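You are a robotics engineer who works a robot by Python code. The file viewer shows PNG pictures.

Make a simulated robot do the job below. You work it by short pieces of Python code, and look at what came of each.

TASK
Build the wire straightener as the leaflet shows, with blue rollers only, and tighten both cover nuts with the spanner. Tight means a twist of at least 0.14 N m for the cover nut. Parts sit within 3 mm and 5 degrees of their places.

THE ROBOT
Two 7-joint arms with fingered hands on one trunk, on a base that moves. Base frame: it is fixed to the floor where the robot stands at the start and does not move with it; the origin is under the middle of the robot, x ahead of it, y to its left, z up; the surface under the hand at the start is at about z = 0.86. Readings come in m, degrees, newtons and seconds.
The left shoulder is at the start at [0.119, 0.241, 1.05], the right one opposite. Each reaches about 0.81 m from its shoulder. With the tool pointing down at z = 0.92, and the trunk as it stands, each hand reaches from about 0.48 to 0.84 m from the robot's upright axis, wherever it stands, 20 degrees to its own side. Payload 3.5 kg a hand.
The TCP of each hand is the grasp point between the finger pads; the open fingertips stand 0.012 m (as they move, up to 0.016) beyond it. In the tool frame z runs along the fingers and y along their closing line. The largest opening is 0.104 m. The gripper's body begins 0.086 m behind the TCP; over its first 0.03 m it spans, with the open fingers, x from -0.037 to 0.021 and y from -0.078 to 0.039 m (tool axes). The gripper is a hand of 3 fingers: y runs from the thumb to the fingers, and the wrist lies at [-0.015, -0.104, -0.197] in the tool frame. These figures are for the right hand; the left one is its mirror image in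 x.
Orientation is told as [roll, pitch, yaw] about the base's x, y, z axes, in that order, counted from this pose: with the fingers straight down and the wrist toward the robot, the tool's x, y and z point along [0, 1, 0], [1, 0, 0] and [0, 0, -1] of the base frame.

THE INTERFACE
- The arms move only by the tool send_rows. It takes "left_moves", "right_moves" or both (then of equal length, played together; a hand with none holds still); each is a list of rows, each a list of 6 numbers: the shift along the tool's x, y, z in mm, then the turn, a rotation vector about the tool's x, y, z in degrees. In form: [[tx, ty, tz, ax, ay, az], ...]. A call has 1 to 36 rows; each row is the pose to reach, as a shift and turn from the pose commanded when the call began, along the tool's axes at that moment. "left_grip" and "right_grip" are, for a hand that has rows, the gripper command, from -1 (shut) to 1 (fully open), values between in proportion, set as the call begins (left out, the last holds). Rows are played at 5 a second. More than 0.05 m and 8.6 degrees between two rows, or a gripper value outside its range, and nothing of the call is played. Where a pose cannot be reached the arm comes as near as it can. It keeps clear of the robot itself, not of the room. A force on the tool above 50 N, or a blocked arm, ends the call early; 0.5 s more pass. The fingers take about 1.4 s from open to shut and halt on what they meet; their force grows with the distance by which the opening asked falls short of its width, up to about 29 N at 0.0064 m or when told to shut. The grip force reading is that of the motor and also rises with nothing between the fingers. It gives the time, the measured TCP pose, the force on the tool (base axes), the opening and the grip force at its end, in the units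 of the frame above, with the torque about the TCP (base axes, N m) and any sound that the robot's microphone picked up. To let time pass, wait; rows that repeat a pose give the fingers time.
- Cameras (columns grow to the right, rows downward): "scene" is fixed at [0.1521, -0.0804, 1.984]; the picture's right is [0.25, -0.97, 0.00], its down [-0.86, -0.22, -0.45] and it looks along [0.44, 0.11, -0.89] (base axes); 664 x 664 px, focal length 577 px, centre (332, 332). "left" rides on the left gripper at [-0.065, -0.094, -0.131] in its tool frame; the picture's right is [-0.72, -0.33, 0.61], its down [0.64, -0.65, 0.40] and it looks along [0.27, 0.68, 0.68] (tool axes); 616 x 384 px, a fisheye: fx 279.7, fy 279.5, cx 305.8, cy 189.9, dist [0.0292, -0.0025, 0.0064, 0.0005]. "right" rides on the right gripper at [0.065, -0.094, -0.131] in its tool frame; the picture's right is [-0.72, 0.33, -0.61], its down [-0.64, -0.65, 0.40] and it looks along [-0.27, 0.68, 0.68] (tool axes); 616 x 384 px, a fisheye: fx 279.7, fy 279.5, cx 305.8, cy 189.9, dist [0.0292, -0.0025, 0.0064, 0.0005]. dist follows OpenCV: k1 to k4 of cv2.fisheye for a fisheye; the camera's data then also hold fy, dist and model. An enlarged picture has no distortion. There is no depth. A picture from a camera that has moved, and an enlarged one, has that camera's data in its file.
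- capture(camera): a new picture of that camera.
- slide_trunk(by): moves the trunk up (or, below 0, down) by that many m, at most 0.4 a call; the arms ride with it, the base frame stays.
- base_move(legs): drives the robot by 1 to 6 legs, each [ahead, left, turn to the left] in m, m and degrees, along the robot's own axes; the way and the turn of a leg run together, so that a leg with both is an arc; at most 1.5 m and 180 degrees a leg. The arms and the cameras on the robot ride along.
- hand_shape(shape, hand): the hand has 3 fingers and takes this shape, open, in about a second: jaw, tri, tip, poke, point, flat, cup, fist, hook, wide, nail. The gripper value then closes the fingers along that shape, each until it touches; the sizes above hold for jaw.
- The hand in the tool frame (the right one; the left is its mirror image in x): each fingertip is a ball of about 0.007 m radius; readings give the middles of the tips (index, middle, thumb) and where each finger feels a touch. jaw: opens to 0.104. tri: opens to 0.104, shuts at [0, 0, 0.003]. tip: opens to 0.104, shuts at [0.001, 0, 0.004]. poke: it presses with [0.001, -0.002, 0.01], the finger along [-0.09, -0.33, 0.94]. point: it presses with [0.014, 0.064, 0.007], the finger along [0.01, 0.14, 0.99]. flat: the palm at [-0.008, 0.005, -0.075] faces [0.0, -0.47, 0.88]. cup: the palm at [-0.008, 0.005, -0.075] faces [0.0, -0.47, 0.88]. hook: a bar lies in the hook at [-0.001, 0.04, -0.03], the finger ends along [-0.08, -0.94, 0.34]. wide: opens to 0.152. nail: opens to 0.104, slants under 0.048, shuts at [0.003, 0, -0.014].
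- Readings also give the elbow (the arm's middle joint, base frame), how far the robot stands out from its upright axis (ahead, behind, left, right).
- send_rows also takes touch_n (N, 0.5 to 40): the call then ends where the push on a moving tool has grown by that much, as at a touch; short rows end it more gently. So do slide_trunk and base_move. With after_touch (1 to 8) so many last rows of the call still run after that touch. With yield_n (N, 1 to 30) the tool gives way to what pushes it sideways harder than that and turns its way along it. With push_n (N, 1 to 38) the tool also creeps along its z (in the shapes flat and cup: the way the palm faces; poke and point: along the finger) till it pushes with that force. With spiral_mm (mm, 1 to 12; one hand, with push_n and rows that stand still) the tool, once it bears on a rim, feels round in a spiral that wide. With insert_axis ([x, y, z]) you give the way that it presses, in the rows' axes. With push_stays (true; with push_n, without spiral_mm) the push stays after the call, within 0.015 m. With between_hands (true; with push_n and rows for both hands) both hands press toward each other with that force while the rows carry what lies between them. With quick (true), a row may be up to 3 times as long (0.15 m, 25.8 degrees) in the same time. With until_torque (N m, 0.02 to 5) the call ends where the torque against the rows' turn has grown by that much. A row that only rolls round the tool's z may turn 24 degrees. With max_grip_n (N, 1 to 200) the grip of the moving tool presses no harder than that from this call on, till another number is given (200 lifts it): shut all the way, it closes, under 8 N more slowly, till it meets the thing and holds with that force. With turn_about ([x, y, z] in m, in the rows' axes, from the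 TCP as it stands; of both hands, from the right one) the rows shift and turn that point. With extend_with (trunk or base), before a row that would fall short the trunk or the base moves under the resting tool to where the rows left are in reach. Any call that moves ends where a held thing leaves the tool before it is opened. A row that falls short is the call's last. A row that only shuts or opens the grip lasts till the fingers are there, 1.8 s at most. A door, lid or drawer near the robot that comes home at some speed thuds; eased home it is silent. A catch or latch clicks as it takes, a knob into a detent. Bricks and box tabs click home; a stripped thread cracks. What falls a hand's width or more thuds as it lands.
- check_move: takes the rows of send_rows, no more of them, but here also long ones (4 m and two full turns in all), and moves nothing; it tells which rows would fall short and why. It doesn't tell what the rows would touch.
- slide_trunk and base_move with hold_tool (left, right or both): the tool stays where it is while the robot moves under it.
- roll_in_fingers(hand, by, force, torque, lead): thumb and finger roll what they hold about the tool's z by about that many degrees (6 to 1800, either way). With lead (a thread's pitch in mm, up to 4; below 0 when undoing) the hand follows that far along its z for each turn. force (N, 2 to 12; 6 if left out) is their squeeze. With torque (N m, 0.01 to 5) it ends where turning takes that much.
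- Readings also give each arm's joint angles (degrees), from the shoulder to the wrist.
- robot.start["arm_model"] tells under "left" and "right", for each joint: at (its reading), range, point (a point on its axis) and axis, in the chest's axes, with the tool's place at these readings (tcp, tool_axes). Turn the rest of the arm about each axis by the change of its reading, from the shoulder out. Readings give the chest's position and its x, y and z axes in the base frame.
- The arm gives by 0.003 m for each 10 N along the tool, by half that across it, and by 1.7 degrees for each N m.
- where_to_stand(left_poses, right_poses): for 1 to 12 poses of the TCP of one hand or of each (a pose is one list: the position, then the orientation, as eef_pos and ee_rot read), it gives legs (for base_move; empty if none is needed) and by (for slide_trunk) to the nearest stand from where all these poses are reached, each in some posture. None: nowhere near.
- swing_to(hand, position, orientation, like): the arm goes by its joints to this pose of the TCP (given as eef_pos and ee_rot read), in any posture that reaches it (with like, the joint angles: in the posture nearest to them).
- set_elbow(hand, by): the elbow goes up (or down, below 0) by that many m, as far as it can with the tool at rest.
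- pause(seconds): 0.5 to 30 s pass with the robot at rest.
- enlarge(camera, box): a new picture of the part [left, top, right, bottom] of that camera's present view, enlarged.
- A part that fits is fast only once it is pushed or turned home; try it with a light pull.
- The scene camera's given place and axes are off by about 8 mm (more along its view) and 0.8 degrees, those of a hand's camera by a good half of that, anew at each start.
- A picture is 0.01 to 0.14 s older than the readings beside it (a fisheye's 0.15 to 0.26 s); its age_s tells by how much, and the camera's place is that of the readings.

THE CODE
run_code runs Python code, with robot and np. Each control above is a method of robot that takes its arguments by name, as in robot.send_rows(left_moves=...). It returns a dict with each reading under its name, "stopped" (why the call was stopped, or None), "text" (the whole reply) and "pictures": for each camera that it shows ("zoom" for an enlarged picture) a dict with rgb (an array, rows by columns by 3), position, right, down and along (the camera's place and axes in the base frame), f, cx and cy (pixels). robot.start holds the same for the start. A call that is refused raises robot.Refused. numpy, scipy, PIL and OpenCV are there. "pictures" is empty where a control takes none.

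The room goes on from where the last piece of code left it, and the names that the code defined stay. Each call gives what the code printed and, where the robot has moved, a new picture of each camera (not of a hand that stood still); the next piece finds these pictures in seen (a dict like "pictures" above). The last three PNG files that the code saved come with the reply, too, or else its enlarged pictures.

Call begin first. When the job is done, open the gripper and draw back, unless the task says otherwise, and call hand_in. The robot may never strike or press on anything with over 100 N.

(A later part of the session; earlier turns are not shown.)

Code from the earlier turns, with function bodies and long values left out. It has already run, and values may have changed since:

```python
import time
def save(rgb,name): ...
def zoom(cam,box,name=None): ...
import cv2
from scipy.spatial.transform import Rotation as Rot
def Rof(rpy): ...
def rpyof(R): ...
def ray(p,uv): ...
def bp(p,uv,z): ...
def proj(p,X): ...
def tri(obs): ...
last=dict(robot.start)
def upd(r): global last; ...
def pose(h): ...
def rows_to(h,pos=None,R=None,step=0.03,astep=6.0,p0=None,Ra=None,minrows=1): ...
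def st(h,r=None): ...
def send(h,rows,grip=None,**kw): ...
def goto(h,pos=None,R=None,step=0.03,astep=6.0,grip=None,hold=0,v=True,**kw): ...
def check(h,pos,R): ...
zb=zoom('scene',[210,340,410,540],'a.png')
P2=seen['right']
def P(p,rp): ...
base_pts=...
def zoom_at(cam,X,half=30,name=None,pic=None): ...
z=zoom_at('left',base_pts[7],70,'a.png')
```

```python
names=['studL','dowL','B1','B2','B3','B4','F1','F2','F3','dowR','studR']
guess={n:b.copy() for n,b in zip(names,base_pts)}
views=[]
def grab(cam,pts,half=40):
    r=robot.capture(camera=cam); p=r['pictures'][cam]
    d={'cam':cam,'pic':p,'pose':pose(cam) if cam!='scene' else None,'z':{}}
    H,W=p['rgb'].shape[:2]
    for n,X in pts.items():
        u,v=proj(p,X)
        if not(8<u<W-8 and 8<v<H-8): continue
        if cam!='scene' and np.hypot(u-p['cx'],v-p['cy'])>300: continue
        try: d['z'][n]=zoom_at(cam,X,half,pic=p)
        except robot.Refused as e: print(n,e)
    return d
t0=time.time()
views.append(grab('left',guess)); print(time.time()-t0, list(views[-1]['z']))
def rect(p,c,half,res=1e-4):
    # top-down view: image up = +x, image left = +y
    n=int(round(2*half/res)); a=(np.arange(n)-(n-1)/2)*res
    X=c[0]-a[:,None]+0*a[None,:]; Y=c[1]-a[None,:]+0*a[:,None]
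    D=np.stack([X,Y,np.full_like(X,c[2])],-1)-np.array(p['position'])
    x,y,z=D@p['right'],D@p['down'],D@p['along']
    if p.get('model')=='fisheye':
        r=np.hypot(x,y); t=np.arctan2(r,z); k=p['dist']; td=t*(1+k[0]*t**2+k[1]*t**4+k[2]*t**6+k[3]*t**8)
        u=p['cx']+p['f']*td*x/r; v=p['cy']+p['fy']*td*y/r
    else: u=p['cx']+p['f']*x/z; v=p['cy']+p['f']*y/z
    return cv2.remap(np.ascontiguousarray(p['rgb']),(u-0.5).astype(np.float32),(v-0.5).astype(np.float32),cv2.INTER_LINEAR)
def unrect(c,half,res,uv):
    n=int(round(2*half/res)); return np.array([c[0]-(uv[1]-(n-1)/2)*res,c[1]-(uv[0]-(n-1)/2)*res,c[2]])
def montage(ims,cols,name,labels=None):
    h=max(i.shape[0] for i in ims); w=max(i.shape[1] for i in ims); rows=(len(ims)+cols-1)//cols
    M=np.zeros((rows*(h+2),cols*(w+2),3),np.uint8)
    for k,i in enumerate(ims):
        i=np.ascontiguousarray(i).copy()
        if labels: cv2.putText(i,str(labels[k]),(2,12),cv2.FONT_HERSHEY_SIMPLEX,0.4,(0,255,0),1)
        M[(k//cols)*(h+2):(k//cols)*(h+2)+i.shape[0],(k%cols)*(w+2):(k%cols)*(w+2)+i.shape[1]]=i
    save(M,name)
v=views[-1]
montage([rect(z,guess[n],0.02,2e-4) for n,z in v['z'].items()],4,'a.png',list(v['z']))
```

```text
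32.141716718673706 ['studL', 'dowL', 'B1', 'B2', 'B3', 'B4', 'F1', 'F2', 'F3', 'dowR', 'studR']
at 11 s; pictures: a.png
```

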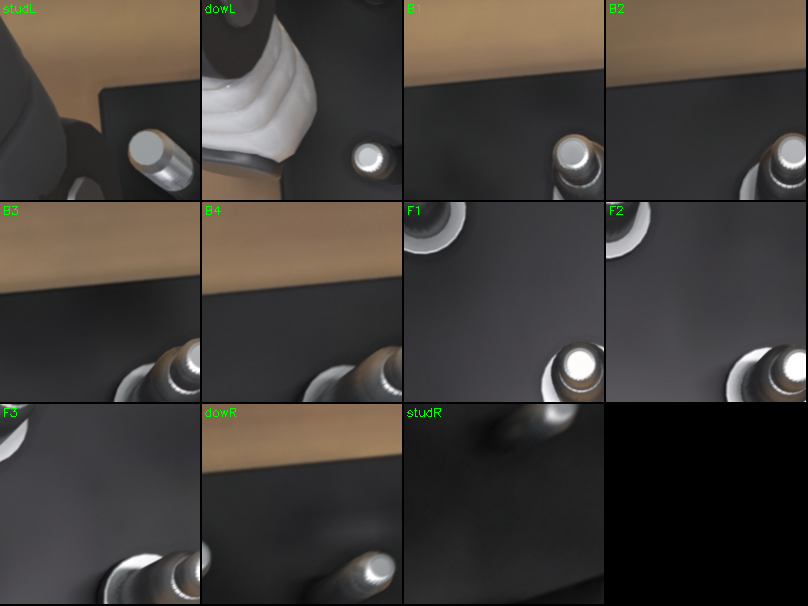

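```python
for n in guess: guess[n]=guess[n]+np.array([-0.012,-0.010,0.008])
def grab(cam,pts,size=110,margin=22,maxr=285):
    r=robot.capture(camera=cam); p=r['pictures'][cam]
    d={'cam':cam,'pic':p,'pose':pose(cam) if cam!='scene' else None,'z':{}}
    H,W=p['rgb'].shape[:2]; uv={}
    for n,X in pts.items():
        u,v=proj(p,X)
        if not(12<u<W-12 and 12<v<H-12): continue
        if cam!='scene' and np.hypot(u-p['cx'],v-p['cy'])>maxr: continue
        uv[n]=np.array([u,v])
    todo=list(uv)
    while todo:
        g=[todo[0]]
        for n in sorted(todo[1:],key=lambda n:np.linalg.norm(uv[n]-uv[g[0]])):
            A=np.array([uv[k] for k in g+[n]])
            if (A.max(0)-A.min(0)).max()<size-2*margin: g.append(n)
        A=np.array([uv[k] for k in g]); c=(A.max(0)+A.min(0))/2
        l=int(np.clip(round(c[0]-size/2),0,W-size)); t=int(np.clip(round(c[1]-size/2),0,H-size))
        z=zoom(cam,[l,t,l+size,t+size])
        for n in g: d['z'][n]=z; todo.remove(n)
    return d
cal_poses=[([0.47,0.10,0.97],[0,0,-45]),([0.46,0.0,0.99],[0,15,-20]),([0.42,0.20,0.99],[0,10,-70])]
for p,rp in cal_poses: check('left',p,Rof(rp))
```

```text
every row is in reach
left fingertips at the last pose, as now bent (base frame): [[0.508, 0.054, 0.968], [0.521, 0.065, 0.967], [0.43, 0.141, 0.968]]
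left hand would fall short: row 2, 3, 4 (row 2: joint 2 at its end (1 is at the shoulder); short by 0.004 m and 1.0 degrees; another posture of the arm reaches the last pose; with extend_with the robot looks for a place from which the rows are in reach)
left fingertips at the last pose, as now bent (base frame): [[0.511, -0.025, 0.973], [0.518, -0.009, 0.972], [0.407, 0.019, 1.004]]
every row is in reach
left fingertips at the last pose, as now bent (base frame): [[0.435, 0.144, 0.977], [0.451, 0.149, 0.976], [0.401, 0.255, 0.998]]
at 11 s; pictures: scene
```

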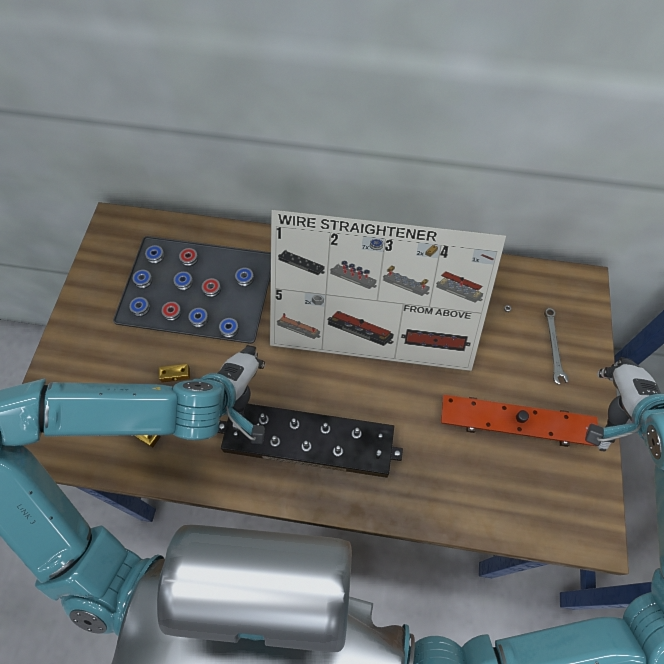

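```python
views=[grab('left',guess)]
for p,rp in [([0.47,0.10,0.97],[0,0,-45]),([0.42,0.20,0.99],[0,10,-70])]:
    goto('left',p,Rof(rp),hold=2); views.append(grab('left',guess))
ims=[];lab=[]
for i,v in enumerate(views):
    for n,z in v['z'].items(): ims.append(rect(z,guess[n],0.015,2e-4)); lab.append(f'{i}{n}')
montage(ims,7,'a.png',lab)
```

```text
left t 13.5 pos [0.4702 0.0988 0.9697] rot [-0.1, -0.1, -44.9] F [-0.5, 0.0, 0.6] T [0.02, 0.0, -0.01] w 0.1035 gf 0.0 stop None
left t 15.0 pos [0.42   0.1998 0.9907] rot [-0.1, 10.0, -70.1] F [-0.4, 1.1, 0.5] T [0.02, -0.03, -0.01] w 0.1035 gf 0.0 stop None
at 15 s; pictures: scene, left, a.png
```

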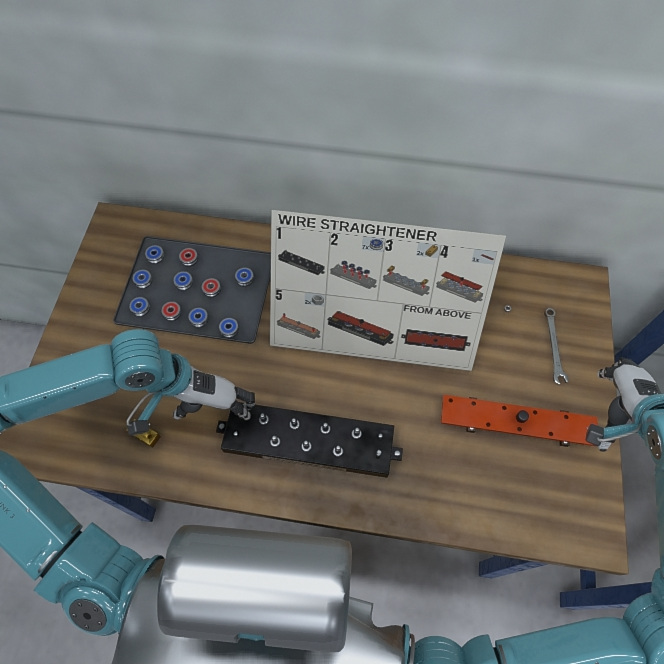

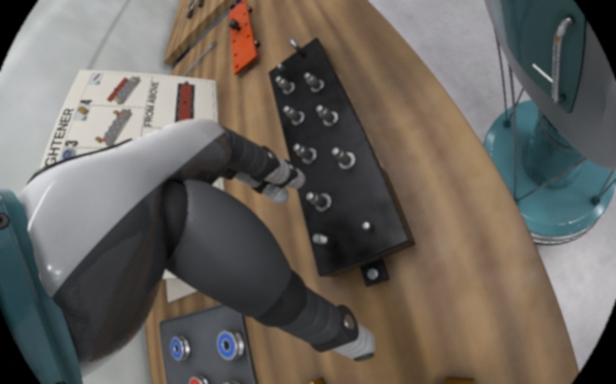

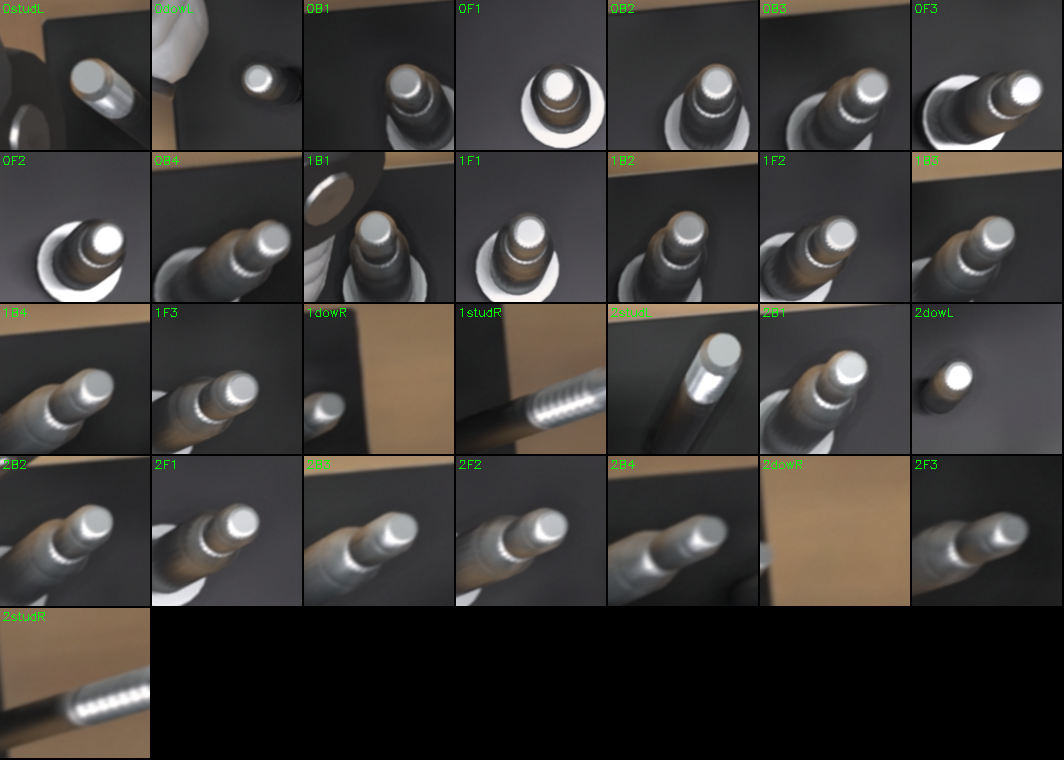

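```python
goto('left',[0.45,0.22,1.03],Rof([0,0,-30]))
r=upd(robot.base_move(legs=[[-0.04,0.24,0],[0,0,-20]])); print(r['text'])
```

```text
left t 16.8 pos [0.4507 0.2207 1.0286] rot [0.1, -0.4, -29.9] F [0.4, 0.6, 0.0] T [0.04, 0.01, 0.01] w 0.1035 gf 0.1 stop None
time: 19.9
left_eef_pos: [0.4603, 0.2947, 1.0297]
left_ee_rot: [0.1, -0.2, -50.2]
left_ft_force: [0.0, 0.8, 0.2]
left_wrist_torque: [0.04, 0.03, -0.03]
left_width: 0.1035
left_gripper_force: 0.1
left_shape: jaw
left_fingertips: [[-0.0064, 0.058, 0.0024], [0.0113, 0.0591, 0.0043], [0.0002, -0.0596, 0.0018]]
left_joint angles: [-17.5, 113.2, 63.9, 128.1, 104.3, -66.1, 31.3]
left_elbow: [0.3292, 0.6508, 1.1684]
right_eef_pos: [0.3312, -0.3411, 1.1032]
right_ee_rot: [-0.3, 0.0, -20.0]
right_ft_force: [0.0, 0.9, 0.1]
right_wrist_torque: [0.0, 0.01, -0.01]
right_width: 0.1038
right_gripper_force: 0.0
right_shape: jaw
right_fingertips: [[0.0061, 0.0579, 0.0025], [-0.0119, 0.0593, 0.0041], [0.0002, -0.0592, 0.0019]]
right_joint angles: [131.8, 67.7, -76.0, 89.7, 85.7, -94.0, 21.2]
right_elbow: [0.0108, -0.3177, 1.1245]
trunk travel left (down, up): [-0.156, 0.598]
robot x, y, heading: [-0.0368, 0.2435, -20.1]
stands out: [0.625, 0.24, 0.577, 0.572]
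chest position: [0.0526, 0.2095, 1.0622]
chest axes: [[0.9042, -0.3307, -0.2703], [0.3435, 0.9391, 0.0002], [0.2538, -0.093, 0.9628]]
at 20 s; pictures: scene, right, left
```

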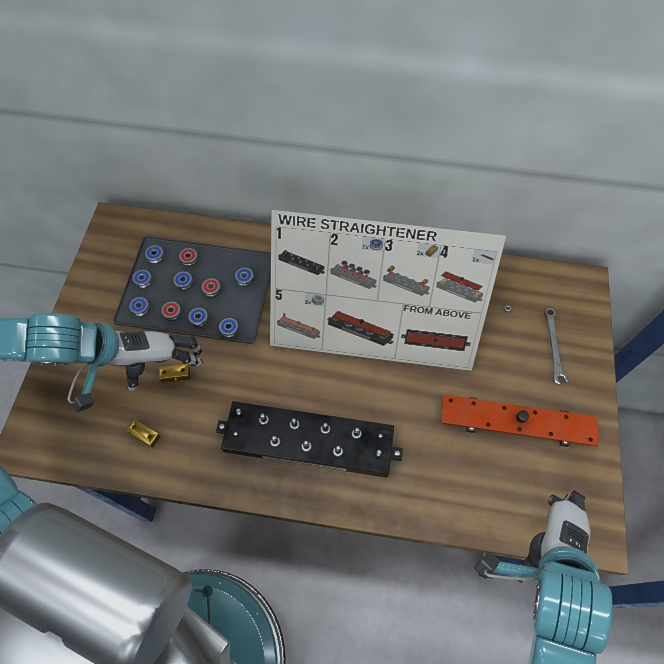

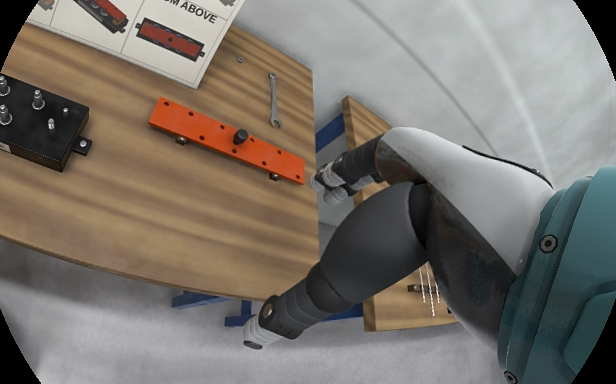

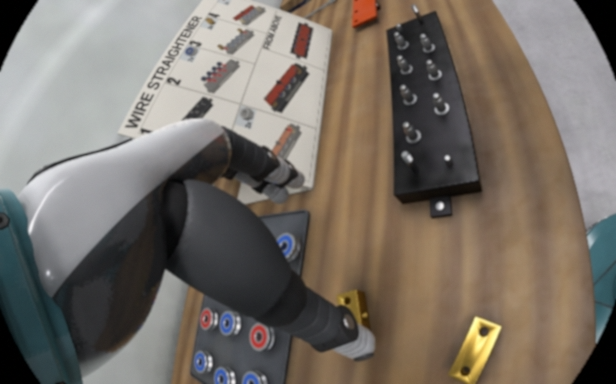

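```python
def chk(h,pos,rp):
    p,Rc=pose(h); d=Rc.T@(np.array(pos)-p); rv=Rot.from_matrix(Rc.T@Rof(rp)).as_rotvec(degrees=True)
    r=robot.check_move(**{h+'_moves':[list(map(float,np.r_[d*1000,rv]))]}); print(pos,rp,r['text'].split('\n')[0][:230]); return 'every row is in reach' in r['text']
for p,rp in [([0.42,0.1,0.9],[0,0,6]),([0.42,0.1,0.9],[0,0,-59]),([0.43,-0.03,0.9],[0,0,6]),([0.43,-0.03,0.9],[0,0,-59]),([0.475,-0.055,0.9],[0,0,6]),([0.475,-0.055,0.9],[0,0,-59]),([0.776,0.5,0.875],[0,0,0]),([0.77,0.28,0.875],[0,0,-20]),
   ([0.45,0.05,0.98],[0,0,20]),([0.45,0.0,0.98],[0,0,-90]),([0.42,0.05,0.98],[20,20,-30]),([0.46,0.05,0.98],[-20,-10,-30])]:
    chk('left',p,rp)
```

```text
[0.42, 0.1, 0.9] [0, 0, 6] left hand would fall short: row 1 (row 1: joint 2 at its end (1 is at the shoulder); short by 0.089 m and 21.0 degrees; another posture of the arm reaches the last pose; with extend_with the robot looks for a place from which the 
[0.42, 0.1, 0.9] [0, 0, -59] left hand would fall short: row 1 (row 1: joint 1, 2 at its end (1 is at the shoulder); short by 0.004 m and 0.0 degrees; another posture of the arm reaches the last pose; with extend_with the robot looks for a place from which th
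[0.43, -0.03, 0.9] [0, 0, 6] left hand would fall short: row 1 (row 1: joint 2 at its end (1 is at the shoulder); short by 0.194 m and 31.0 degrees; another posture of the arm reaches the last pose; with extend_with the robot looks for a place from which the 
[0.43, -0.03, 0.9] [0, 0, -59] left hand would fall short: row 1 (row 1: joint 2 at its end (1 is at the shoulder); short by 0.145 m and 4.0 degrees; another posture of the arm reaches the last pose; with extend_with the robot looks for a place from which the r
[0.475, -0.055, 0.9] [0, 0, 6] left hand would fall short: row 1 (row 1: joint 2 at its end (1 is at the shoulder); short by 0.211 m and 32.0 degrees; another posture of the arm reaches the last pose; with extend_with the robot looks for a place from which the 
[0.475, -0.055, 0.9] [0, 0, -59] left hand would fall short: row 1 (row 1: joint 2 at its end (1 is at the shoulder); short by 0.166 m and 4.0 degrees; another posture of the arm reaches the last pose; with extend_with the robot looks for a place from which the r
[0.776, 0.5, 0.875] [0, 0, 0] every row is in reach
[0.77, 0.28, 0.875] [0, 0, -20] every row is in reach
[0.45, 0.05, 0.98] [0, 0, 20] left hand would fall short: row 1 (row 1: joint 2 at its end (1 is at the shoulder); short by 0.122 m and 34.0 degrees; another posture of the arm reaches the last pose; with extend_with the robot looks for a place from which the 
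[0.45, 0.0, 0.98] [0, 0, -90] left hand would fall short: row 1 (row 1: joint 2 at its end (1 is at the shoulder); short by 0.096 m and 13.0 degrees; another posture of the arm reaches the last pose; with extend_with the robot looks for a place from which the 
[0.42, 0.05, 0.98] [20, 20, -30] left hand would fall short: row 1 (row 1: joint 2 at its end (1 is at the shoulder); short by 0.128 m and 16.0 degrees; another posture of the arm reaches the last pose; with extend_with the robot looks for a place from which the 
[0.46, 0.05, 0.98] [-20, -10, -30] left hand would fall short: row 1 (row 1: joint 2 at its end (1 is at the shoulder); short by 0.016 m and 1.0 degrees; another posture of the arm reaches the last pose; with extend_with the robot looks for a place from which the r
at 20 s; pictures: scene
```

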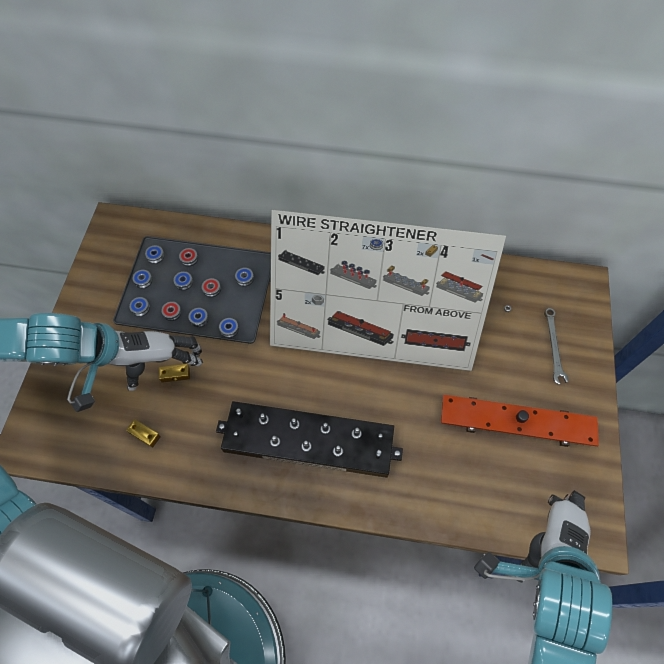

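```python
from scipy.optimize import least_squares
AM=robot.start['arm_model']
def chest(): return np.array(last['chest position']),np.array(last['chest axes']).T
def fk(h,q,ch=None,full=False):
    m=AM[h]; cp,cR=ch or chest(); R=np.eye(3); t=np.zeros(3); pts=[]
    for i in range(7):
        a=np.array(m['axis'][i]); a=a/np.linalg.norm(a); p=np.array(m['point'][i])
        pts.append(cp+cR@(R@p+t))
        Ri=Rot.from_rotvec(a*np.radians(q[i]-m['at'][i])).as_matrix()
        t=R@(p-Ri@p)+t; R=R@Ri
    P_=cp+cR@(R@np.array(m['tcp'])+t); R_=cR@R@np.array(m['tool_axes']).T
    return (P_,R_,pts) if full else (P_,R_)
for h in('left','right'):
    p,R=fk(h,last[h+'_joint angles']); print(p,pose(h)[0],rpyof(R))
def ik(h,pos,R,q0,ch=None,w=1e-4):
    rg=np.array(AM[h]['range']); mid=rg.mean(1); hw=(rg[:,1]-rg[:,0])/2
    def f(q):
        p,Rq=fk(h,q,ch); return np.r_[(p-pos),0.2*Rot.from_matrix(Rq.T@R).as_rotvec(),w*10*((q-mid)/hw)**3]
    s=least_squares(f,np.clip(q0,rg[:,0]+1e-3,rg[:,1]-1e-3),bounds=(rg[:,0],rg[:,1]),x_scale=50,max_nfev=60)
    return s.x,np.linalg.norm(s.fun[:6]),np.minimum(s.x-rg[:,0],rg[:,1]-s.x).min()
def iks(h,pos,rp,n=12,ch=None,seed=0):
    rng=np.random.default_rng(seed); rg=np.array(AM[h]['range']); out=[]
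    for k in range(n):
        q,e,m=ik(h,np.array(pos),Rof(rp),rng.uniform(rg[:,0],rg[:,1]),ch)
        if e<2e-3 and not any(np.abs(q-o[0]).max()<15 for o in out): out.append((q,e,m))
    for q,e,m in sorted(out,key=lambda o:-o[2]): print('  ',q.round(0),'margin',round(m),'elbow',fk(h,q,ch,True)[2][3].round(2))
    return out
for p,rp in [([0.42,0.1,0.9],[0,0,-59]),([0.475,-0.055,0.9],[0,0,-59]),([0.475,-0.055,0.9],[0,0,6]),([0.776,0.5,0.875],[0,0,0]),([0.65,0.35,0.875],[0,0,-30])]:
    print(p,rp); iks('left',p,rp)
```

```text
[0.4606 0.2955 1.0299] [0.4603 0.2947 1.0297] [  0.0626  -0.2937 -50.1631]
[ 0.3321 -0.3401  1.1026] [ 0.3312 -0.3411  1.1032] [ -0.2336   0.0571 -20.0986]
[0.42, 0.1, 0.9] [0, 0, -59]
   [ 116.   33.  -92.  123. -112.   66. -121.] margin 21 elbow [0.45 0.47 1.1 ]
   [ 139.   27. -117.  123. -107.   45. -112.] margin 21 elbow [0.42 0.45 1.2 ]
   [ 97.  31. -72. 123.  62. -82.  51.] margin 21 elbow [0.45 0.46 1.02]
   [ -66.  147.   89.  124. -113.   67. -122.] margin 0 elbow [0.45 0.47 1.1 ]
   [-66. 147.  89. 124.  67. -67.  58.] margin 0 elbow [0.45 0.47 1.1 ]
[0.475, -0.055, 0.9] [0, 0, -59]
   [ 115.    5.  -95.   81. -105.   59. -136.] margin 28 elbow [0.43 0.32 1.1 ]
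   [107.   5. -83.  81.  67. -67.  41.] margin 28 elbow [0.44 0.32 1.07]
   [ 136.   -3. -124.   81.  102.  -35.   45.] margin 20 elbow [0.39 0.3  1.2 ]
[0.475, -0.055, 0.9] [0, 0, 6]
   [ 108.  -16.  -85.   62.   53. -102.   98.] margin 7 elbow [0.38 0.23 1.07]
   [118. -16. -98.  62.  69. -94. 103.] margin 7 elbow [0.37 0.23 1.11]
   [ 121.  -17. -102.   62. -105.   91.  -76.] margin 6 elbow [0.37 0.23 1.12]
[0.776, 0.5, 0.875] [0, 0, 0]
   [ 83.  53. -43.  63.  52. -73.  20.] margin 42 elbow [0.41 0.58 1.  ]
   [124.   4. 119.  63. -91. -47. -53.] margin 27 elbow [0.44 0.37 1.14]
   [108.  -0.  91.  63. -66. -64. -48.] margin 23 elbow [0.45 0.35 1.07]
   [ 108.   60.  -90.   63. -106.   58. -152.] margin 20 elbow [0.4  0.6  1.06]
   [ -46.  128.   38.   63.  -78.   40. -152.] margin 19 elbow [0.41 0.58 1.13]
   [  95.   58.  -68.   63. -116.   65. -155.] margin 17 elbow [0.41 0.59 1.03]
[0.65, 0.35, 0.875] [0, 0, -30]
   [ 91.  65. -68. 101.  70. -66.  27.] margin 43 elbow [0.38 0.62 1.03]
   [ 65.  53. -29. 101.  57. -83.  18.] margin 32 elbow [0.39 0.59 0.95]
   [ -32.  124.   35.  101.  -91.   36. -146.] margin 23 elbow [0.38 0.6  1.16]
   [ 101.   66.  -81.  101. -108.   61. -152.] margin 20 elbow [0.38 0.63 1.05]
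   [139. -18. 132. 101. -76. -55. -97.] margin 5 elbow [0.37 0.27 1.2 ]
   [  57.   21.    6.  101. -153.  107.  172.] margin 0 elbow [0.39 0.46 0.86]
at 20 s; pictures: none, as the robot has not moved
```

```python
goto('left',[0.46,0.45,1.12],Rof([0,0,-40]))
q,e,m=ik('left',np.array([0.46,0.45,1.12]),Rof([0,0,-40]),np.array([120,70,-80,110,85,-85,20.])); print(q,e,m,last['left_joint angles'])
try:
    r=upd(robot.swing_to(hand='left',position=[0.46,0.45,1.12],orientation=[0,0,-40],like=[float(x) for x in q])); st('left'); print(last['left_joint angles'],last['left_elbow'])
except robot.Refused as e: print(e)
```

```text
left t 21.6 pos [0.4607 0.4498 1.121 ] rot [0.0, -0.2, -40.2] F [0.0, -0.6, -0.8] T [0.01, -0.05, 0.01] w 0.1035 gf 0.0 stop None
[ 127.7323   80.9438  -54.6038  113.7584  107.5158 -104.367    20.5558] 5.912332398754852e-06 10.633036482835777 [0.2, 98.3, 67.7, 113.5, 111.7, -96.5, 17.5]
left t 26.0 pos [0.4597 0.4502 1.1184] rot [-0.1, -0.4, -40.0] F [0.5, 0.8, 0.7] T [0.0, -0.01, 0.01] w 0.1035 gf 0.1 stop None
[-47.8, 99.5, 122.6, 112.9, 108.2, -105.0, 20.7] [0.3134, 0.6846, 1.0935]
at 26 s; pictures: scene, left
```

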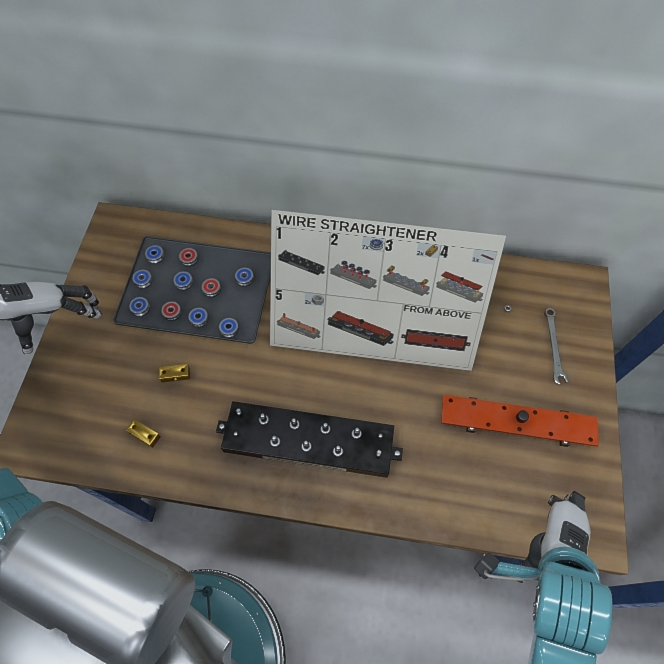

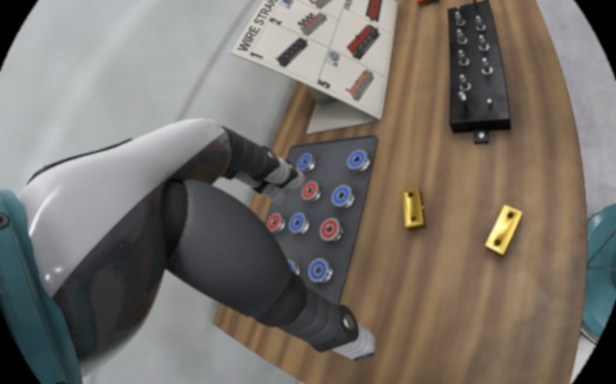

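```python
tp=[0.46,0.10,1.06]; trp=[0,0,-55]
q,e,m=ik('left',np.array(tp),Rof(trp),np.array([125,25,-90,110,85,-85,40.])); print(q,e,m)
try:
    r=upd(robot.swing_to(hand='left',position=tp,orientation=trp,like=[float(x) for x in q])); st('left'); print(last['left_joint angles'],last['left_elbow'])
except robot.Refused as e: print(e)
```

```text
[128.3723  29.2233 -76.4723 103.8378  89.7405 -81.2113  44.0508] 1.6846000988404183e-06 33.78870261308208
left t 31.9 pos [0.4591 0.1007 1.0593] rot [0.1, 0.3, -55.0] F [-0.5, 0.2, -0.5] T [-0.01, 0.01, 0.0] w 0.1035 gf 0.0 stop None
[124.6, 28.3, -72.7, 103.6, 87.2, -84.2, 43.7] [0.4402, 0.4505, 1.1512]
at 32 s; pictures: scene, left
```

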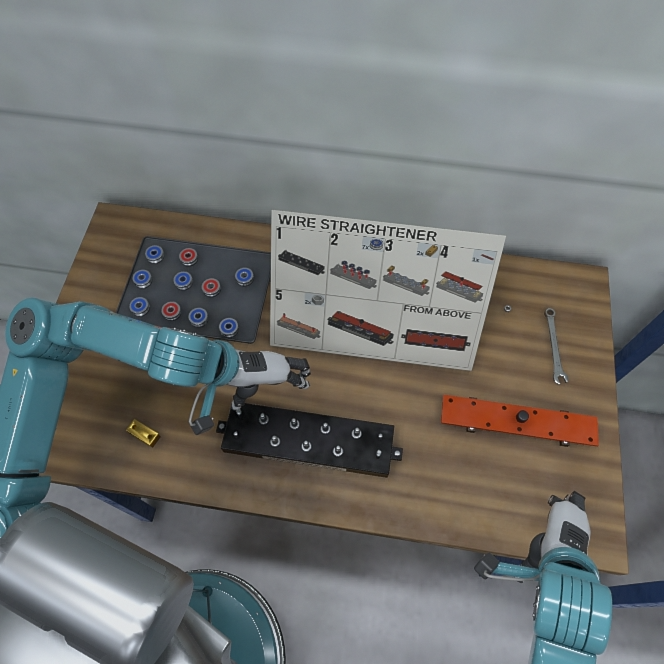

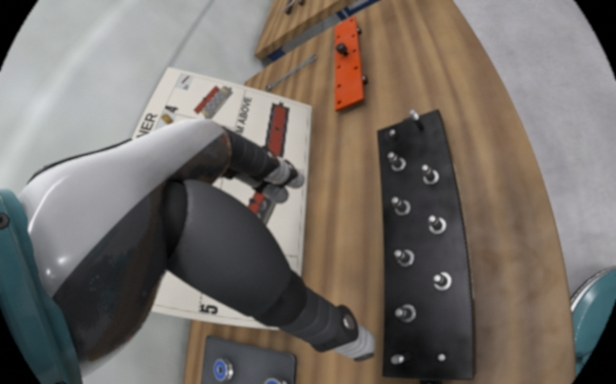

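```python
for n in guess: guess[n]=guess[n]+np.array([-0.002,-0.003,0.001])
guess['studL'][2]=0.921; guess['studR'][2]=0.921; guess['dowL'][2]=0.90; guess['dowR'][2]=0.90
guess['studR'][:2]=[0.436,-0.108]; guess['dowR'][:2]=[0.477,-0.104]
views.append(grab('left',guess))
for p,rp in [([0.47,-0.03,0.98],[0,0,-59]),([0.42,0.02,0.98],[0,0,-100]),([0.46,0.09,0.98],[0,0,0]),([0.44,0.05,1.0],[20,20,-40]),([0.50,0.05,0.99],[-20,-10,-40])]:
    if chk('left',p,rp):
        goto('left',p,Rof(rp),hold=2); views.append(grab('left',guess))
ims=[];lab=[]
for i,v in enumerate(views):
    if i<3: continue
    for n,z in v['z'].items(): ims.append(rect(z,guess[n],0.012,2e-4)); lab.append(f'{i}{n}')
montage(ims,10,'a.png',lab)
```

```text
[0.47, -0.03, 0.98] [0, 0, -59] every row is in reach
left t 33.7 pos [ 0.4696 -0.0313  0.9825] rot [-0.1, -0.4, -59.1] F [0.4, 0.5, 0.6] T [-0.04, 0.02, 0.0] w 0.1035 gf 0.1 stop None
[0.42, 0.02, 0.98] [0, 0, -100] every row is in reach
left t 35.5 pos [0.4199 0.0196 0.98  ] rot [-0.1, 0.2, -100.2] F [-0.3, 0.2, -0.3] T [0.03, 0.0, -0.02] w 0.1035 gf 0.1 stop None
[0.46, 0.09, 0.98] [0, 0, 0] every row is in reach
left t 39.7 pos [0.4605 0.0913 0.9796] rot [0.0, -0.2, 0.5] F [0.0, 0.0, 0.1] T [0.0, 0.0, 0.0] w 0.1035 gf 0.0 stop None
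[0.44, 0.05, 1.0] [20, 20, -40] every row is in reach
left t 42.0 pos [0.4393 0.0499 0.9997] rot [19.9, 20.3, -40.5] F [-0.6, 0.5, 0.2] T [0.02, 0.02, 0.0] w 0.1035 gf 0.1 stop None
[0.5, 0.05, 0.99] [-20, -10, -40] every row is in reach
left t 44.3 pos [0.5001 0.0501 0.9902] rot [-20.1, -10.3, -39.6] F [0.0, 0.0, 1.3] T [-0.02, 0.0, -0.01] w 0.1035 gf 0.0 stop None
at 44 s; pictures: scene, left, a.png
```

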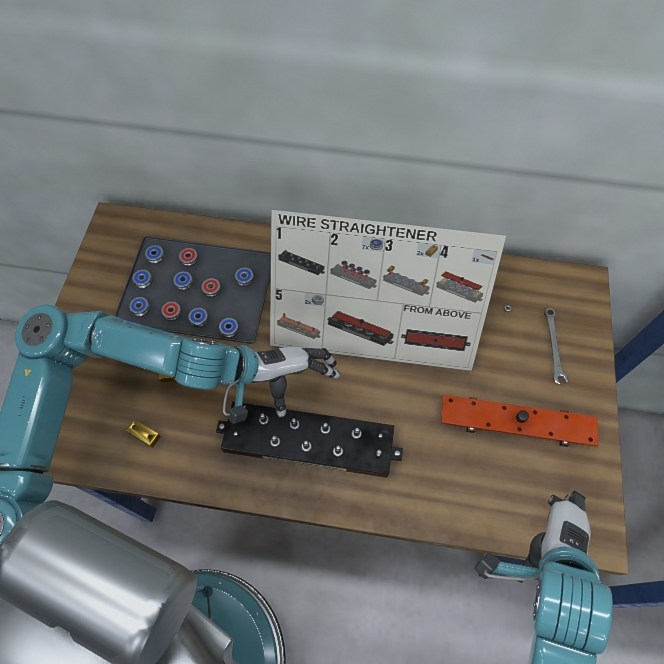

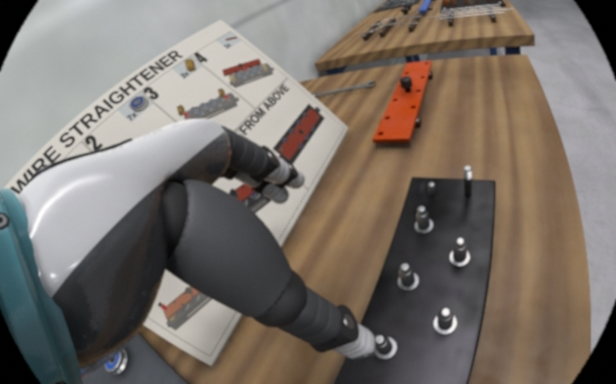

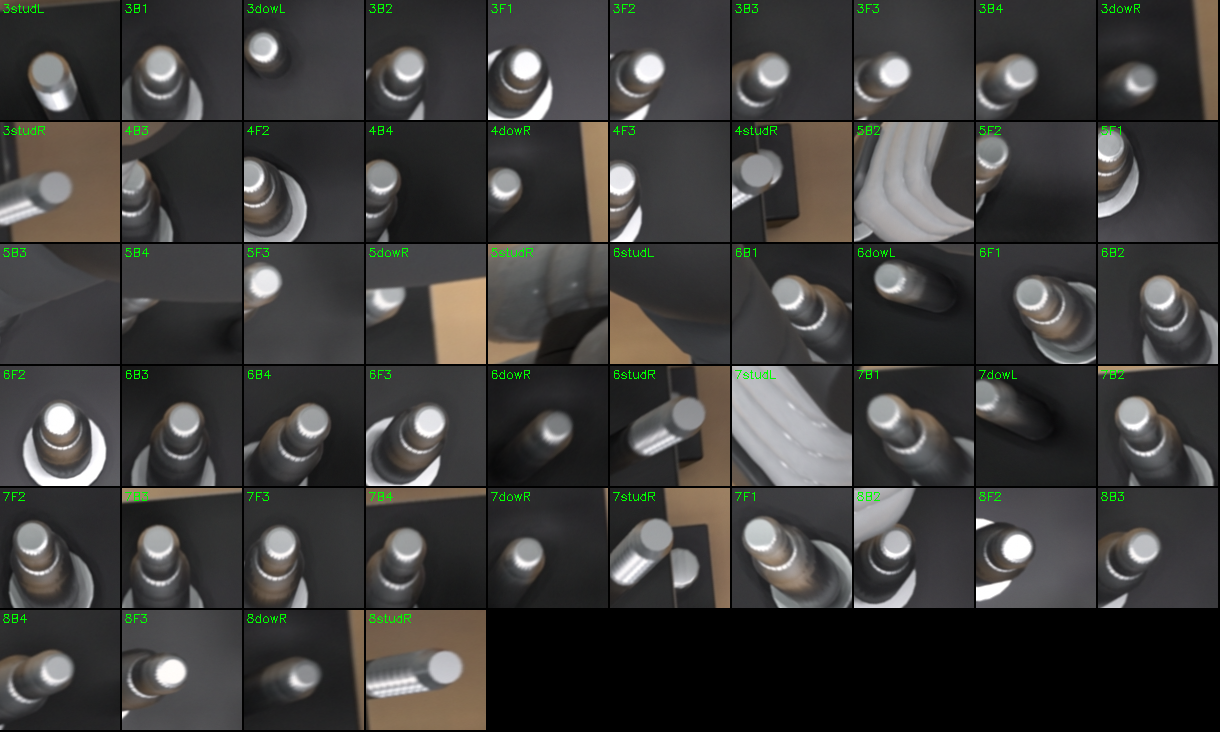

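```python
def disc(r,res):
    n=int(np.ceil(r/res))+2; a=np.arange(-n,n+1)*res; return np.clip((r-np.hypot(a[:,None],a[None,:]))/res+0.5,0,1).astype(np.float32)
def find_top(z,c,r,half=0.02,res=1e-4,search=0.014):
    im=rect(z,c,half,res); g=im.astype(np.float32).min(2)
    k=disc(r*0.85,res); k/=k.sum()
    m=cv2.filter2D(g,-1,k); s=np.sqrt(np.maximum(cv2.filter2D(g*g,-1,k)-m*m,0))
    ko=disc(r+0.002,res); ki=disc(r+0.001,res); pad=(ko.shape[0]-ki.shape[0])//2; kr=ko-np.pad(ki,pad); kr/=kr.sum()
    o=cv2.filter2D(g,-1,kr)
    sc=(m-o)-4*s
    n=g.shape[0]; a=(np.arange(n)-(n-1)/2)*res; sc[np.hypot(a[:,None],a[None,:])>search]=-1e3
    v,u=np.unravel_index(sc.argmax(),sc.shape)
    # refine: flat-colour region
    reg=((np.abs(g-m[v,u])<7)&(np.hypot(np.arange(n)[None,:]-u,np.arange(n)[:,None]-v)<r*1.35/res)).astype(np.uint8)
    reg=cv2.morphologyEx(reg,cv2.MORPH_OPEN,cv2.getStructuringElement(cv2.MORPH_ELLIPSE,(15,15)))
    if reg.sum()>50: ys,xs=np.nonzero(reg); u2,v2=xs.mean(),ys.mean()
    else: u2,v2=u,v
    X=unrect(c,half,res,(u2,v2))
    cv2.circle(im,(int(u2*16),int(v2*16)),int(r/res*16),(255,0,0),1,cv2.LINE_AA,4)
    crop=cv2.getRectSubPix(im,(100,100),(float(u2),float(v2)))
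    return X,sc.max(),crop
rad=lambda n:0.003 if n.startswith('stud') else 0.0019 if n.startswith('dow') else 0.0022
obs=[];ims=[];lab=[]
for i,v in enumerate(views):
    for n,z in v['z'].items():
        X,sc,crop=find_top(z,guess[n],rad(n))
        if sc>15:
            d=X-z['position']; Rc=np.array([z['right'],z['down'],z['along']]).T
            obs.append((i,n,Rc.T@d/np.linalg.norm(d),np.array(z['position']),Rc)); ims.append(crop); lab.append(f'{i}{n} {sc:.0f}')
montage(ims,12,'a.png',lab)
def ba(obs,pts0,x0=np.zeros(6),prior=True):
    ns=sorted({o[1] for o in obs})
    def res(x):
        dR=Rot.from_rotvec(x[3:6]).as_matrix(); out=[]
        for i,n,d,c,Rc in obs:
            X=x[6+3*ns.index(n):9+3*ns.index(n)]; e=(Rc@dR).T@(X-(c+Rc@x[:3])); out.append(np.cross(e,d)*1000)
        return np.concatenate(out+[x[:3]/0.005*0.3,x[3:6]/0.008*0.3])
    s=least_squares(res,np.r_[x0,np.concatenate([pts0[n] for n in ns])],loss='soft_l1',f_scale=0.4,x_scale=0.001)
    e=np.linalg.norm(s.fun[:-6].reshape(-1,3),axis=1)
    return s.x[:6],{n:s.x[6+3*k:9+3*k] for k,n in enumerate(ns)},e,s
calL,pins,e,s=ba(obs,guess)
print(calL[:3]*1000,np.degrees(calL[3:]))
for n in names: print(n,pins[n])
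for i in range(len(views)): print(i,[(o[1],round(x,2)) for o,x in zip(obs,e) if o[0]==i])
```

```text
[-0.8593 -1.2206  8.9682] [-0.2908 -0.6946 -0.0447]
studL [0.4537 0.1744 0.9265]
dowL [0.4158 0.1706 0.9061]
B1 [0.4589 0.1294 0.919 ]
B2 [0.4644 0.0695 0.9192]
B3 [0.4701 0.0098 0.9193]
B4 [ 0.4758 -0.0497  0.9198]
F1 [0.4227 0.0958 0.919 ]
F2 [0.428  0.0362 0.9198]
F3 [ 0.4338 -0.0234  0.9199]
dowR [ 0.4783 -0.0927  0.9095]
studR [ 0.4414 -0.0976  0.9298]
0 [('studL', np.float64(0.38)), ('dowL', np.float64(0.91)), ('B1', np.float64(0.8)), ('F1', np.float64(1.18)), ('B2', np.float64(0.56)), ('B3', np.float64(0.45)), ('F3', np.float64(0.52)), ('F2', np.float64(0.68)), ('B4', np.float64(0.41))]
1 [('B1', np.float64(0.3)), ('F1', np.float64(0.54)), ('B2', np.float64(0.25)), ('F2', np.float64(0.2)), ('B3', np.float64(0.11)), ('B4', np.float64(0.14)), ('F3', np.float64(0.06)), ('dowR', np.float64(0.88)), ('studR', np.float64(0.17))]
2 [('studL', np.float64(1.82)), ('B1', np.float64(0.42)), ('dowL', np.float64(0.3)), ('B2', np.float64(0.68)), ('F1', np.float64(0.5)), ('B3', np.float64(0.68)), ('F2', np.float64(1.0)), ('B4', np.float64(0.73)), ('F3', np.float64(0.95))]
3 [('studL', np.float64(0.4)), ('B1', np.float64(0.55)), ('dowL', np.float64(0.81)), ('B2', np.float64(0.42)), ('F1', np.float64(1.2)), ('F2', np.float64(0.52)), ('B3', np.float64(0.4)), ('F3', np.float64(0.54)), ('B4', np.float64(0.58)), ('dowR', np.float64(0.07)), ('studR', np.float64(0.71))]
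4 [('B3', np.float64(0.63)), ('F2', np.float64(1.01)), ('B4', np.float64(0.84)), ('dowR', np.float64(0.22)), ('F3', np.float64(0.81)), ('studR', np.float64(0.24))]
5 [('B2', np.float64(19.52)), ('F1', np.float64(1.07)), ('F3', np.float64(0.18)), ('dowR', np.float64(6.78))]
6 [('B1', np.float64(0.42)), ('dowL', np.float64(0.41)), ('F1', np.float64(0.34)), ('B2', np.float64(0.44)), ('F2', np.float64(0.43)), ('B3', np.float64(0.35)), ('B4', np.float64(0.54)), ('F3', np.float64(0.54)), ('dowR', np.float64(0.96)), ('studR', np.float64(0.87))]
7 [('studL', np.float64(11.7)), ('B1', np.float64(0.96)), ('dowL', np.float64(1.5)), ('B2', np.float64(0.57)), ('F2', np.float64(0.33)), ('B3', np.float64(0.14)), ('F3', np.float64(0.15)), ('B4', np.float64(0.51)), ('dowR', np.float64(1.45)), ('studR', np.float64(0.93)), ('F1', np.float64(0.37))]
8 [('B2', np.float64(1.19)), ('F2', np.float64(1.43)), ('B3', np.float64(1.7)), ('B4', np.float64(2.18)), ('F3', np.float64(1.83)), ('dowR', np.float64(2.54)), ('studR', np.float64(2.4))]
at 44 s; pictures: a.png
```

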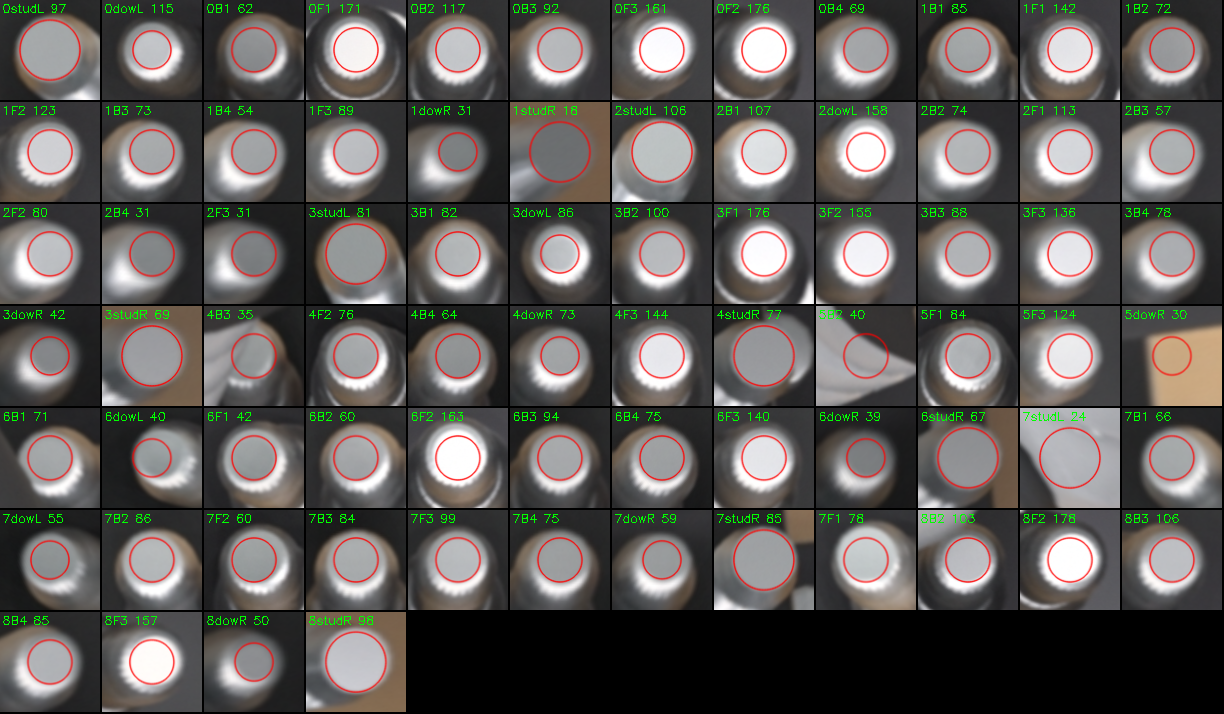

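```python
bad={(5,'B2'),(5,'dowR'),(7,'studL'),(6,'dowL'),(4,'B3')}
obsL=[o for o in obs if (o[0],o[1]) not in bad]
def ba2(obs,pts0,sp=0.0004,sr=0.1,usef=True):
    ns=sorted({o[1] for o in obs}); vs=sorted({o[0] for o in obs}); N=7+3*len(ns)
    def res(x):
        out=[]; V=x[N:].reshape(-1,6)
        dRs=Rot.from_rotvec(x[3:6]+V[:,3:]).as_matrix()
        for i,n,d,c,Rc in obs:
            k=vs.index(i); X=x[7+3*ns.index(n):10+3*ns.index(n)]; e=(Rc@dRs[k]).T@(X-(c+Rc@(x[:3]+V[k,:3])))
            dd=d*np.array([1+x[6],1+x[6],1]); dd/=np.linalg.norm(dd)
            out.append(np.cross(e,dd)/0.00015)
        return np.concatenate(out+[x[:3]/0.006,x[3:6]/0.008,[x[6]/(0.02 if usef else 1e-6)],(V[:,:3]/sp).ravel(),(V[:,3:]/np.radians(sr)).ravel()])
    s=least_squares(res,np.r_[np.zeros(7),np.concatenate([pts0[n] for n in ns]),np.zeros(6*len(vs))],x_scale=0.001)
    e=np.linalg.norm(s.fun[:3*len(obs)].reshape(-1,3),axis=1)*0.15
    C=np.linalg.inv(s.jac.T@s.jac); sd=np.sqrt(np.diag(C))
    print('cal mm',s.x[:3]*1000,'deg',np.degrees(s.x[3:6]),'f',s.x[6],'sd',sd[:3]*1000,np.degrees(sd[3:6]),sd[6],'rms',np.sqrt((e**2).mean()),'cost',s.cost)
    V=s.x[N:].reshape(-1,6); print(np.c_[V[:,:3]*1000,np.degrees(V[:,3:])].round(2))
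    return s.x[:7],{n:s.x[7+3*k:10+3*k] for k,n in enumerate(ns)},e,sd[7:N].reshape(-1,3)
for uf in (False,True):
    c7,pp,e,sd=ba2(obsL,pins,usef=uf)
    for n in names: print(n,pp[n])
    print(sd[0]*1000)
```

```text
cal mm [-1.8224 -0.4063 10.6404] deg [-0.3134 -0.4693 -0.2001] f 9.81515641652269e-10 sd [0.5982 0.6296 0.694 ] [0.1399 0.1004 0.1396] 9.99999919114031e-07 rms 0.15394351455884694 cost 72.9326517702841
[[-0.2  -0.48  0.39  0.1  -0.06  0.1 ]
 [-0.3   0.01 -0.15  0.03  0.    0.09]
 [ 0.19 -0.14 -0.52  0.16 -0.07 -0.04]
 [-0.04  0.35  1.07  0.01 -0.05  0.15]
 [ 0.01 -0.04  0.46  0.01  0.01  0.07]
 [ 0.41 -0.01  0.15 -0.16 -0.11 -0.27]
 [-0.53 -0.11 -0.79  0.09  0.07  0.02]
 [-0.09 -0.08 -0.5  -0.07 -0.   -0.29]
 [ 0.54  0.49 -0.06 -0.19  0.17  0.16]]
studL [0.4541 0.1742 0.929 ]
dowL [0.4166 0.1705 0.9055]
B1 [0.4592 0.1297 0.9192]
B2 [0.4648 0.0702 0.9193]
B3 [0.4707 0.0106 0.9193]
B4 [ 0.4764 -0.0487  0.9196]
F1 [0.4231 0.0961 0.9191]
F2 [0.4288 0.0368 0.9193]
F3 [ 0.4347 -0.0227  0.9194]
dowR [ 0.4802 -0.0933  0.9065]
studR [ 0.4424 -0.097   0.9292]
[0.4018 0.3875 0.9846]
cal mm [-2.1078 -0.8243 11.3901] deg [-0.3733 -0.4647 -0.1977] f 0.005957243624617725 sd [0.6093 0.6511 0.7602] [0.1419 0.1003 0.1393] 0.002468854209343677 rms 0.15038563420339268 cost 70.00995925594168
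[[-0.29 -0.46  0.3   0.12 -0.04  0.13]
 [-0.27  0.09 -0.16  0.01 -0.    0.07]
 [ 0.22 -0.06 -0.38  0.12 -0.04 -0.04]
 [-0.08  0.28  1.15 -0.01 -0.08  0.13]
 [ 0.01 -0.12  0.47  0.04  0.01  0.06]
 [ 0.41 -0.01  0.01 -0.15 -0.1  -0.26]
 [-0.5  -0.12 -0.9   0.12  0.09  0.05]
 [-0.07 -0.07 -0.39 -0.07  0.   -0.28]
 [ 0.56  0.47 -0.06 -0.18  0.14  0.13]]
studL [0.4542 0.1743 0.9291]
dowL [0.4166 0.1707 0.9056]
B1 [0.4593 0.1298 0.9193]
B2 [0.465  0.0702 0.9192]
B3 [0.4709 0.0104 0.9191]
B4 [ 0.4766 -0.0491  0.9195]
F1 [0.4232 0.0961 0.9191]
F2 [0.429  0.0366 0.9192]
F3 [ 0.4348 -0.023   0.9193]
dowR [ 0.4803 -0.0937  0.9065]
studR [ 0.4425 -0.0973  0.9293]
[0.404  0.3906 0.984 ]
at 44 s; pictures: none, as the robot has not moved
```

```python
c7,pins,e,sd=ba2(obsL,pins,usef=False)
CAL={'left':c7[:6].copy(),'right':np.zeros(6),'scene':np.zeros(6)}
def cor(p,cam):
    x=CAL[cam]; Rc=np.array([p['right'],p['down'],p['along']]).T; R=Rc@Rot.from_rotvec(x[3:6]).as_matrix()
    q=dict(p); q['position']=np.array(p['position'])+Rc@x[:3]; q['right'],q['down'],q['along']=R.T; return q
goto('left',[0.48,0.2,1.0],Rof([0,0,-40]))
goto('left',[0.66,0.46,0.98],Rof([0,0,-20]),hold=2)
rol0={'r1':[0.7882,0.5094],'r2':[0.718,0.5095],'r3':[0.6512,0.4883],'r4':[0.7362,0.4179],'r5':[0.6578,0.3527],'r6':[0.6532,0.282],'r7':[0.7833,0.2889]}
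rol={n:np.array([v[0]-0.012,v[1]-0.008,0.875]) for n,v in rol0.items()}
rv=[grab('left',rol,margin=35)]
montage([rect(cor(z,'left'),rol[n],0.035,2.5e-4) for n,z in rv[0]['z'].items()],4,'a.png',list(rv[0]['z']))
```

```text
cal mm [-1.8224 -0.4063 10.6404] deg [-0.3134 -0.4693 -0.2001] f 9.81515641652269e-10 sd [0.5982 0.6296 0.694 ] [0.1399 0.1004 0.1396] 9.99999919114031e-07 rms 0.15394351455884694 cost 72.9326517702841
[[-0.2  -0.48  0.39  0.1  -0.06  0.1 ]
 [-0.3   0.01 -0.15  0.03  0.    0.09]
 [ 0.19 -0.14 -0.52  0.16 -0.07 -0.04]
 [-0.04  0.35  1.07  0.01 -0.05  0.15]
 [ 0.01 -0.04  0.46  0.01  0.01  0.07]
 [ 0.41 -0.01  0.15 -0.16 -0.11 -0.27]
 [-0.53 -0.11 -0.79  0.09  0.07  0.02]
 [-0.09 -0.08 -0.5  -0.07 -0.   -0.29]
 [ 0.54  0.49 -0.06 -0.19  0.17  0.16]]
left t 46.0 pos [0.4814 0.1984 1.0007] rot [0.0, 0.0, -39.9] F [0.1, 0.2, -0.3] T [0.01, 0.02, 0.0] w 0.1035 gf 0.0 stop None
left t 48.7 pos [0.6623 0.4611 0.9796] rot [0.1, 0.0, -20.5] F [0.3, 0.6, 0.4] T [0.01, 0.01, 0.01] w 0.1035 gf 0.1 stop None
at 49 s; pictures: scene, left, a.png
```

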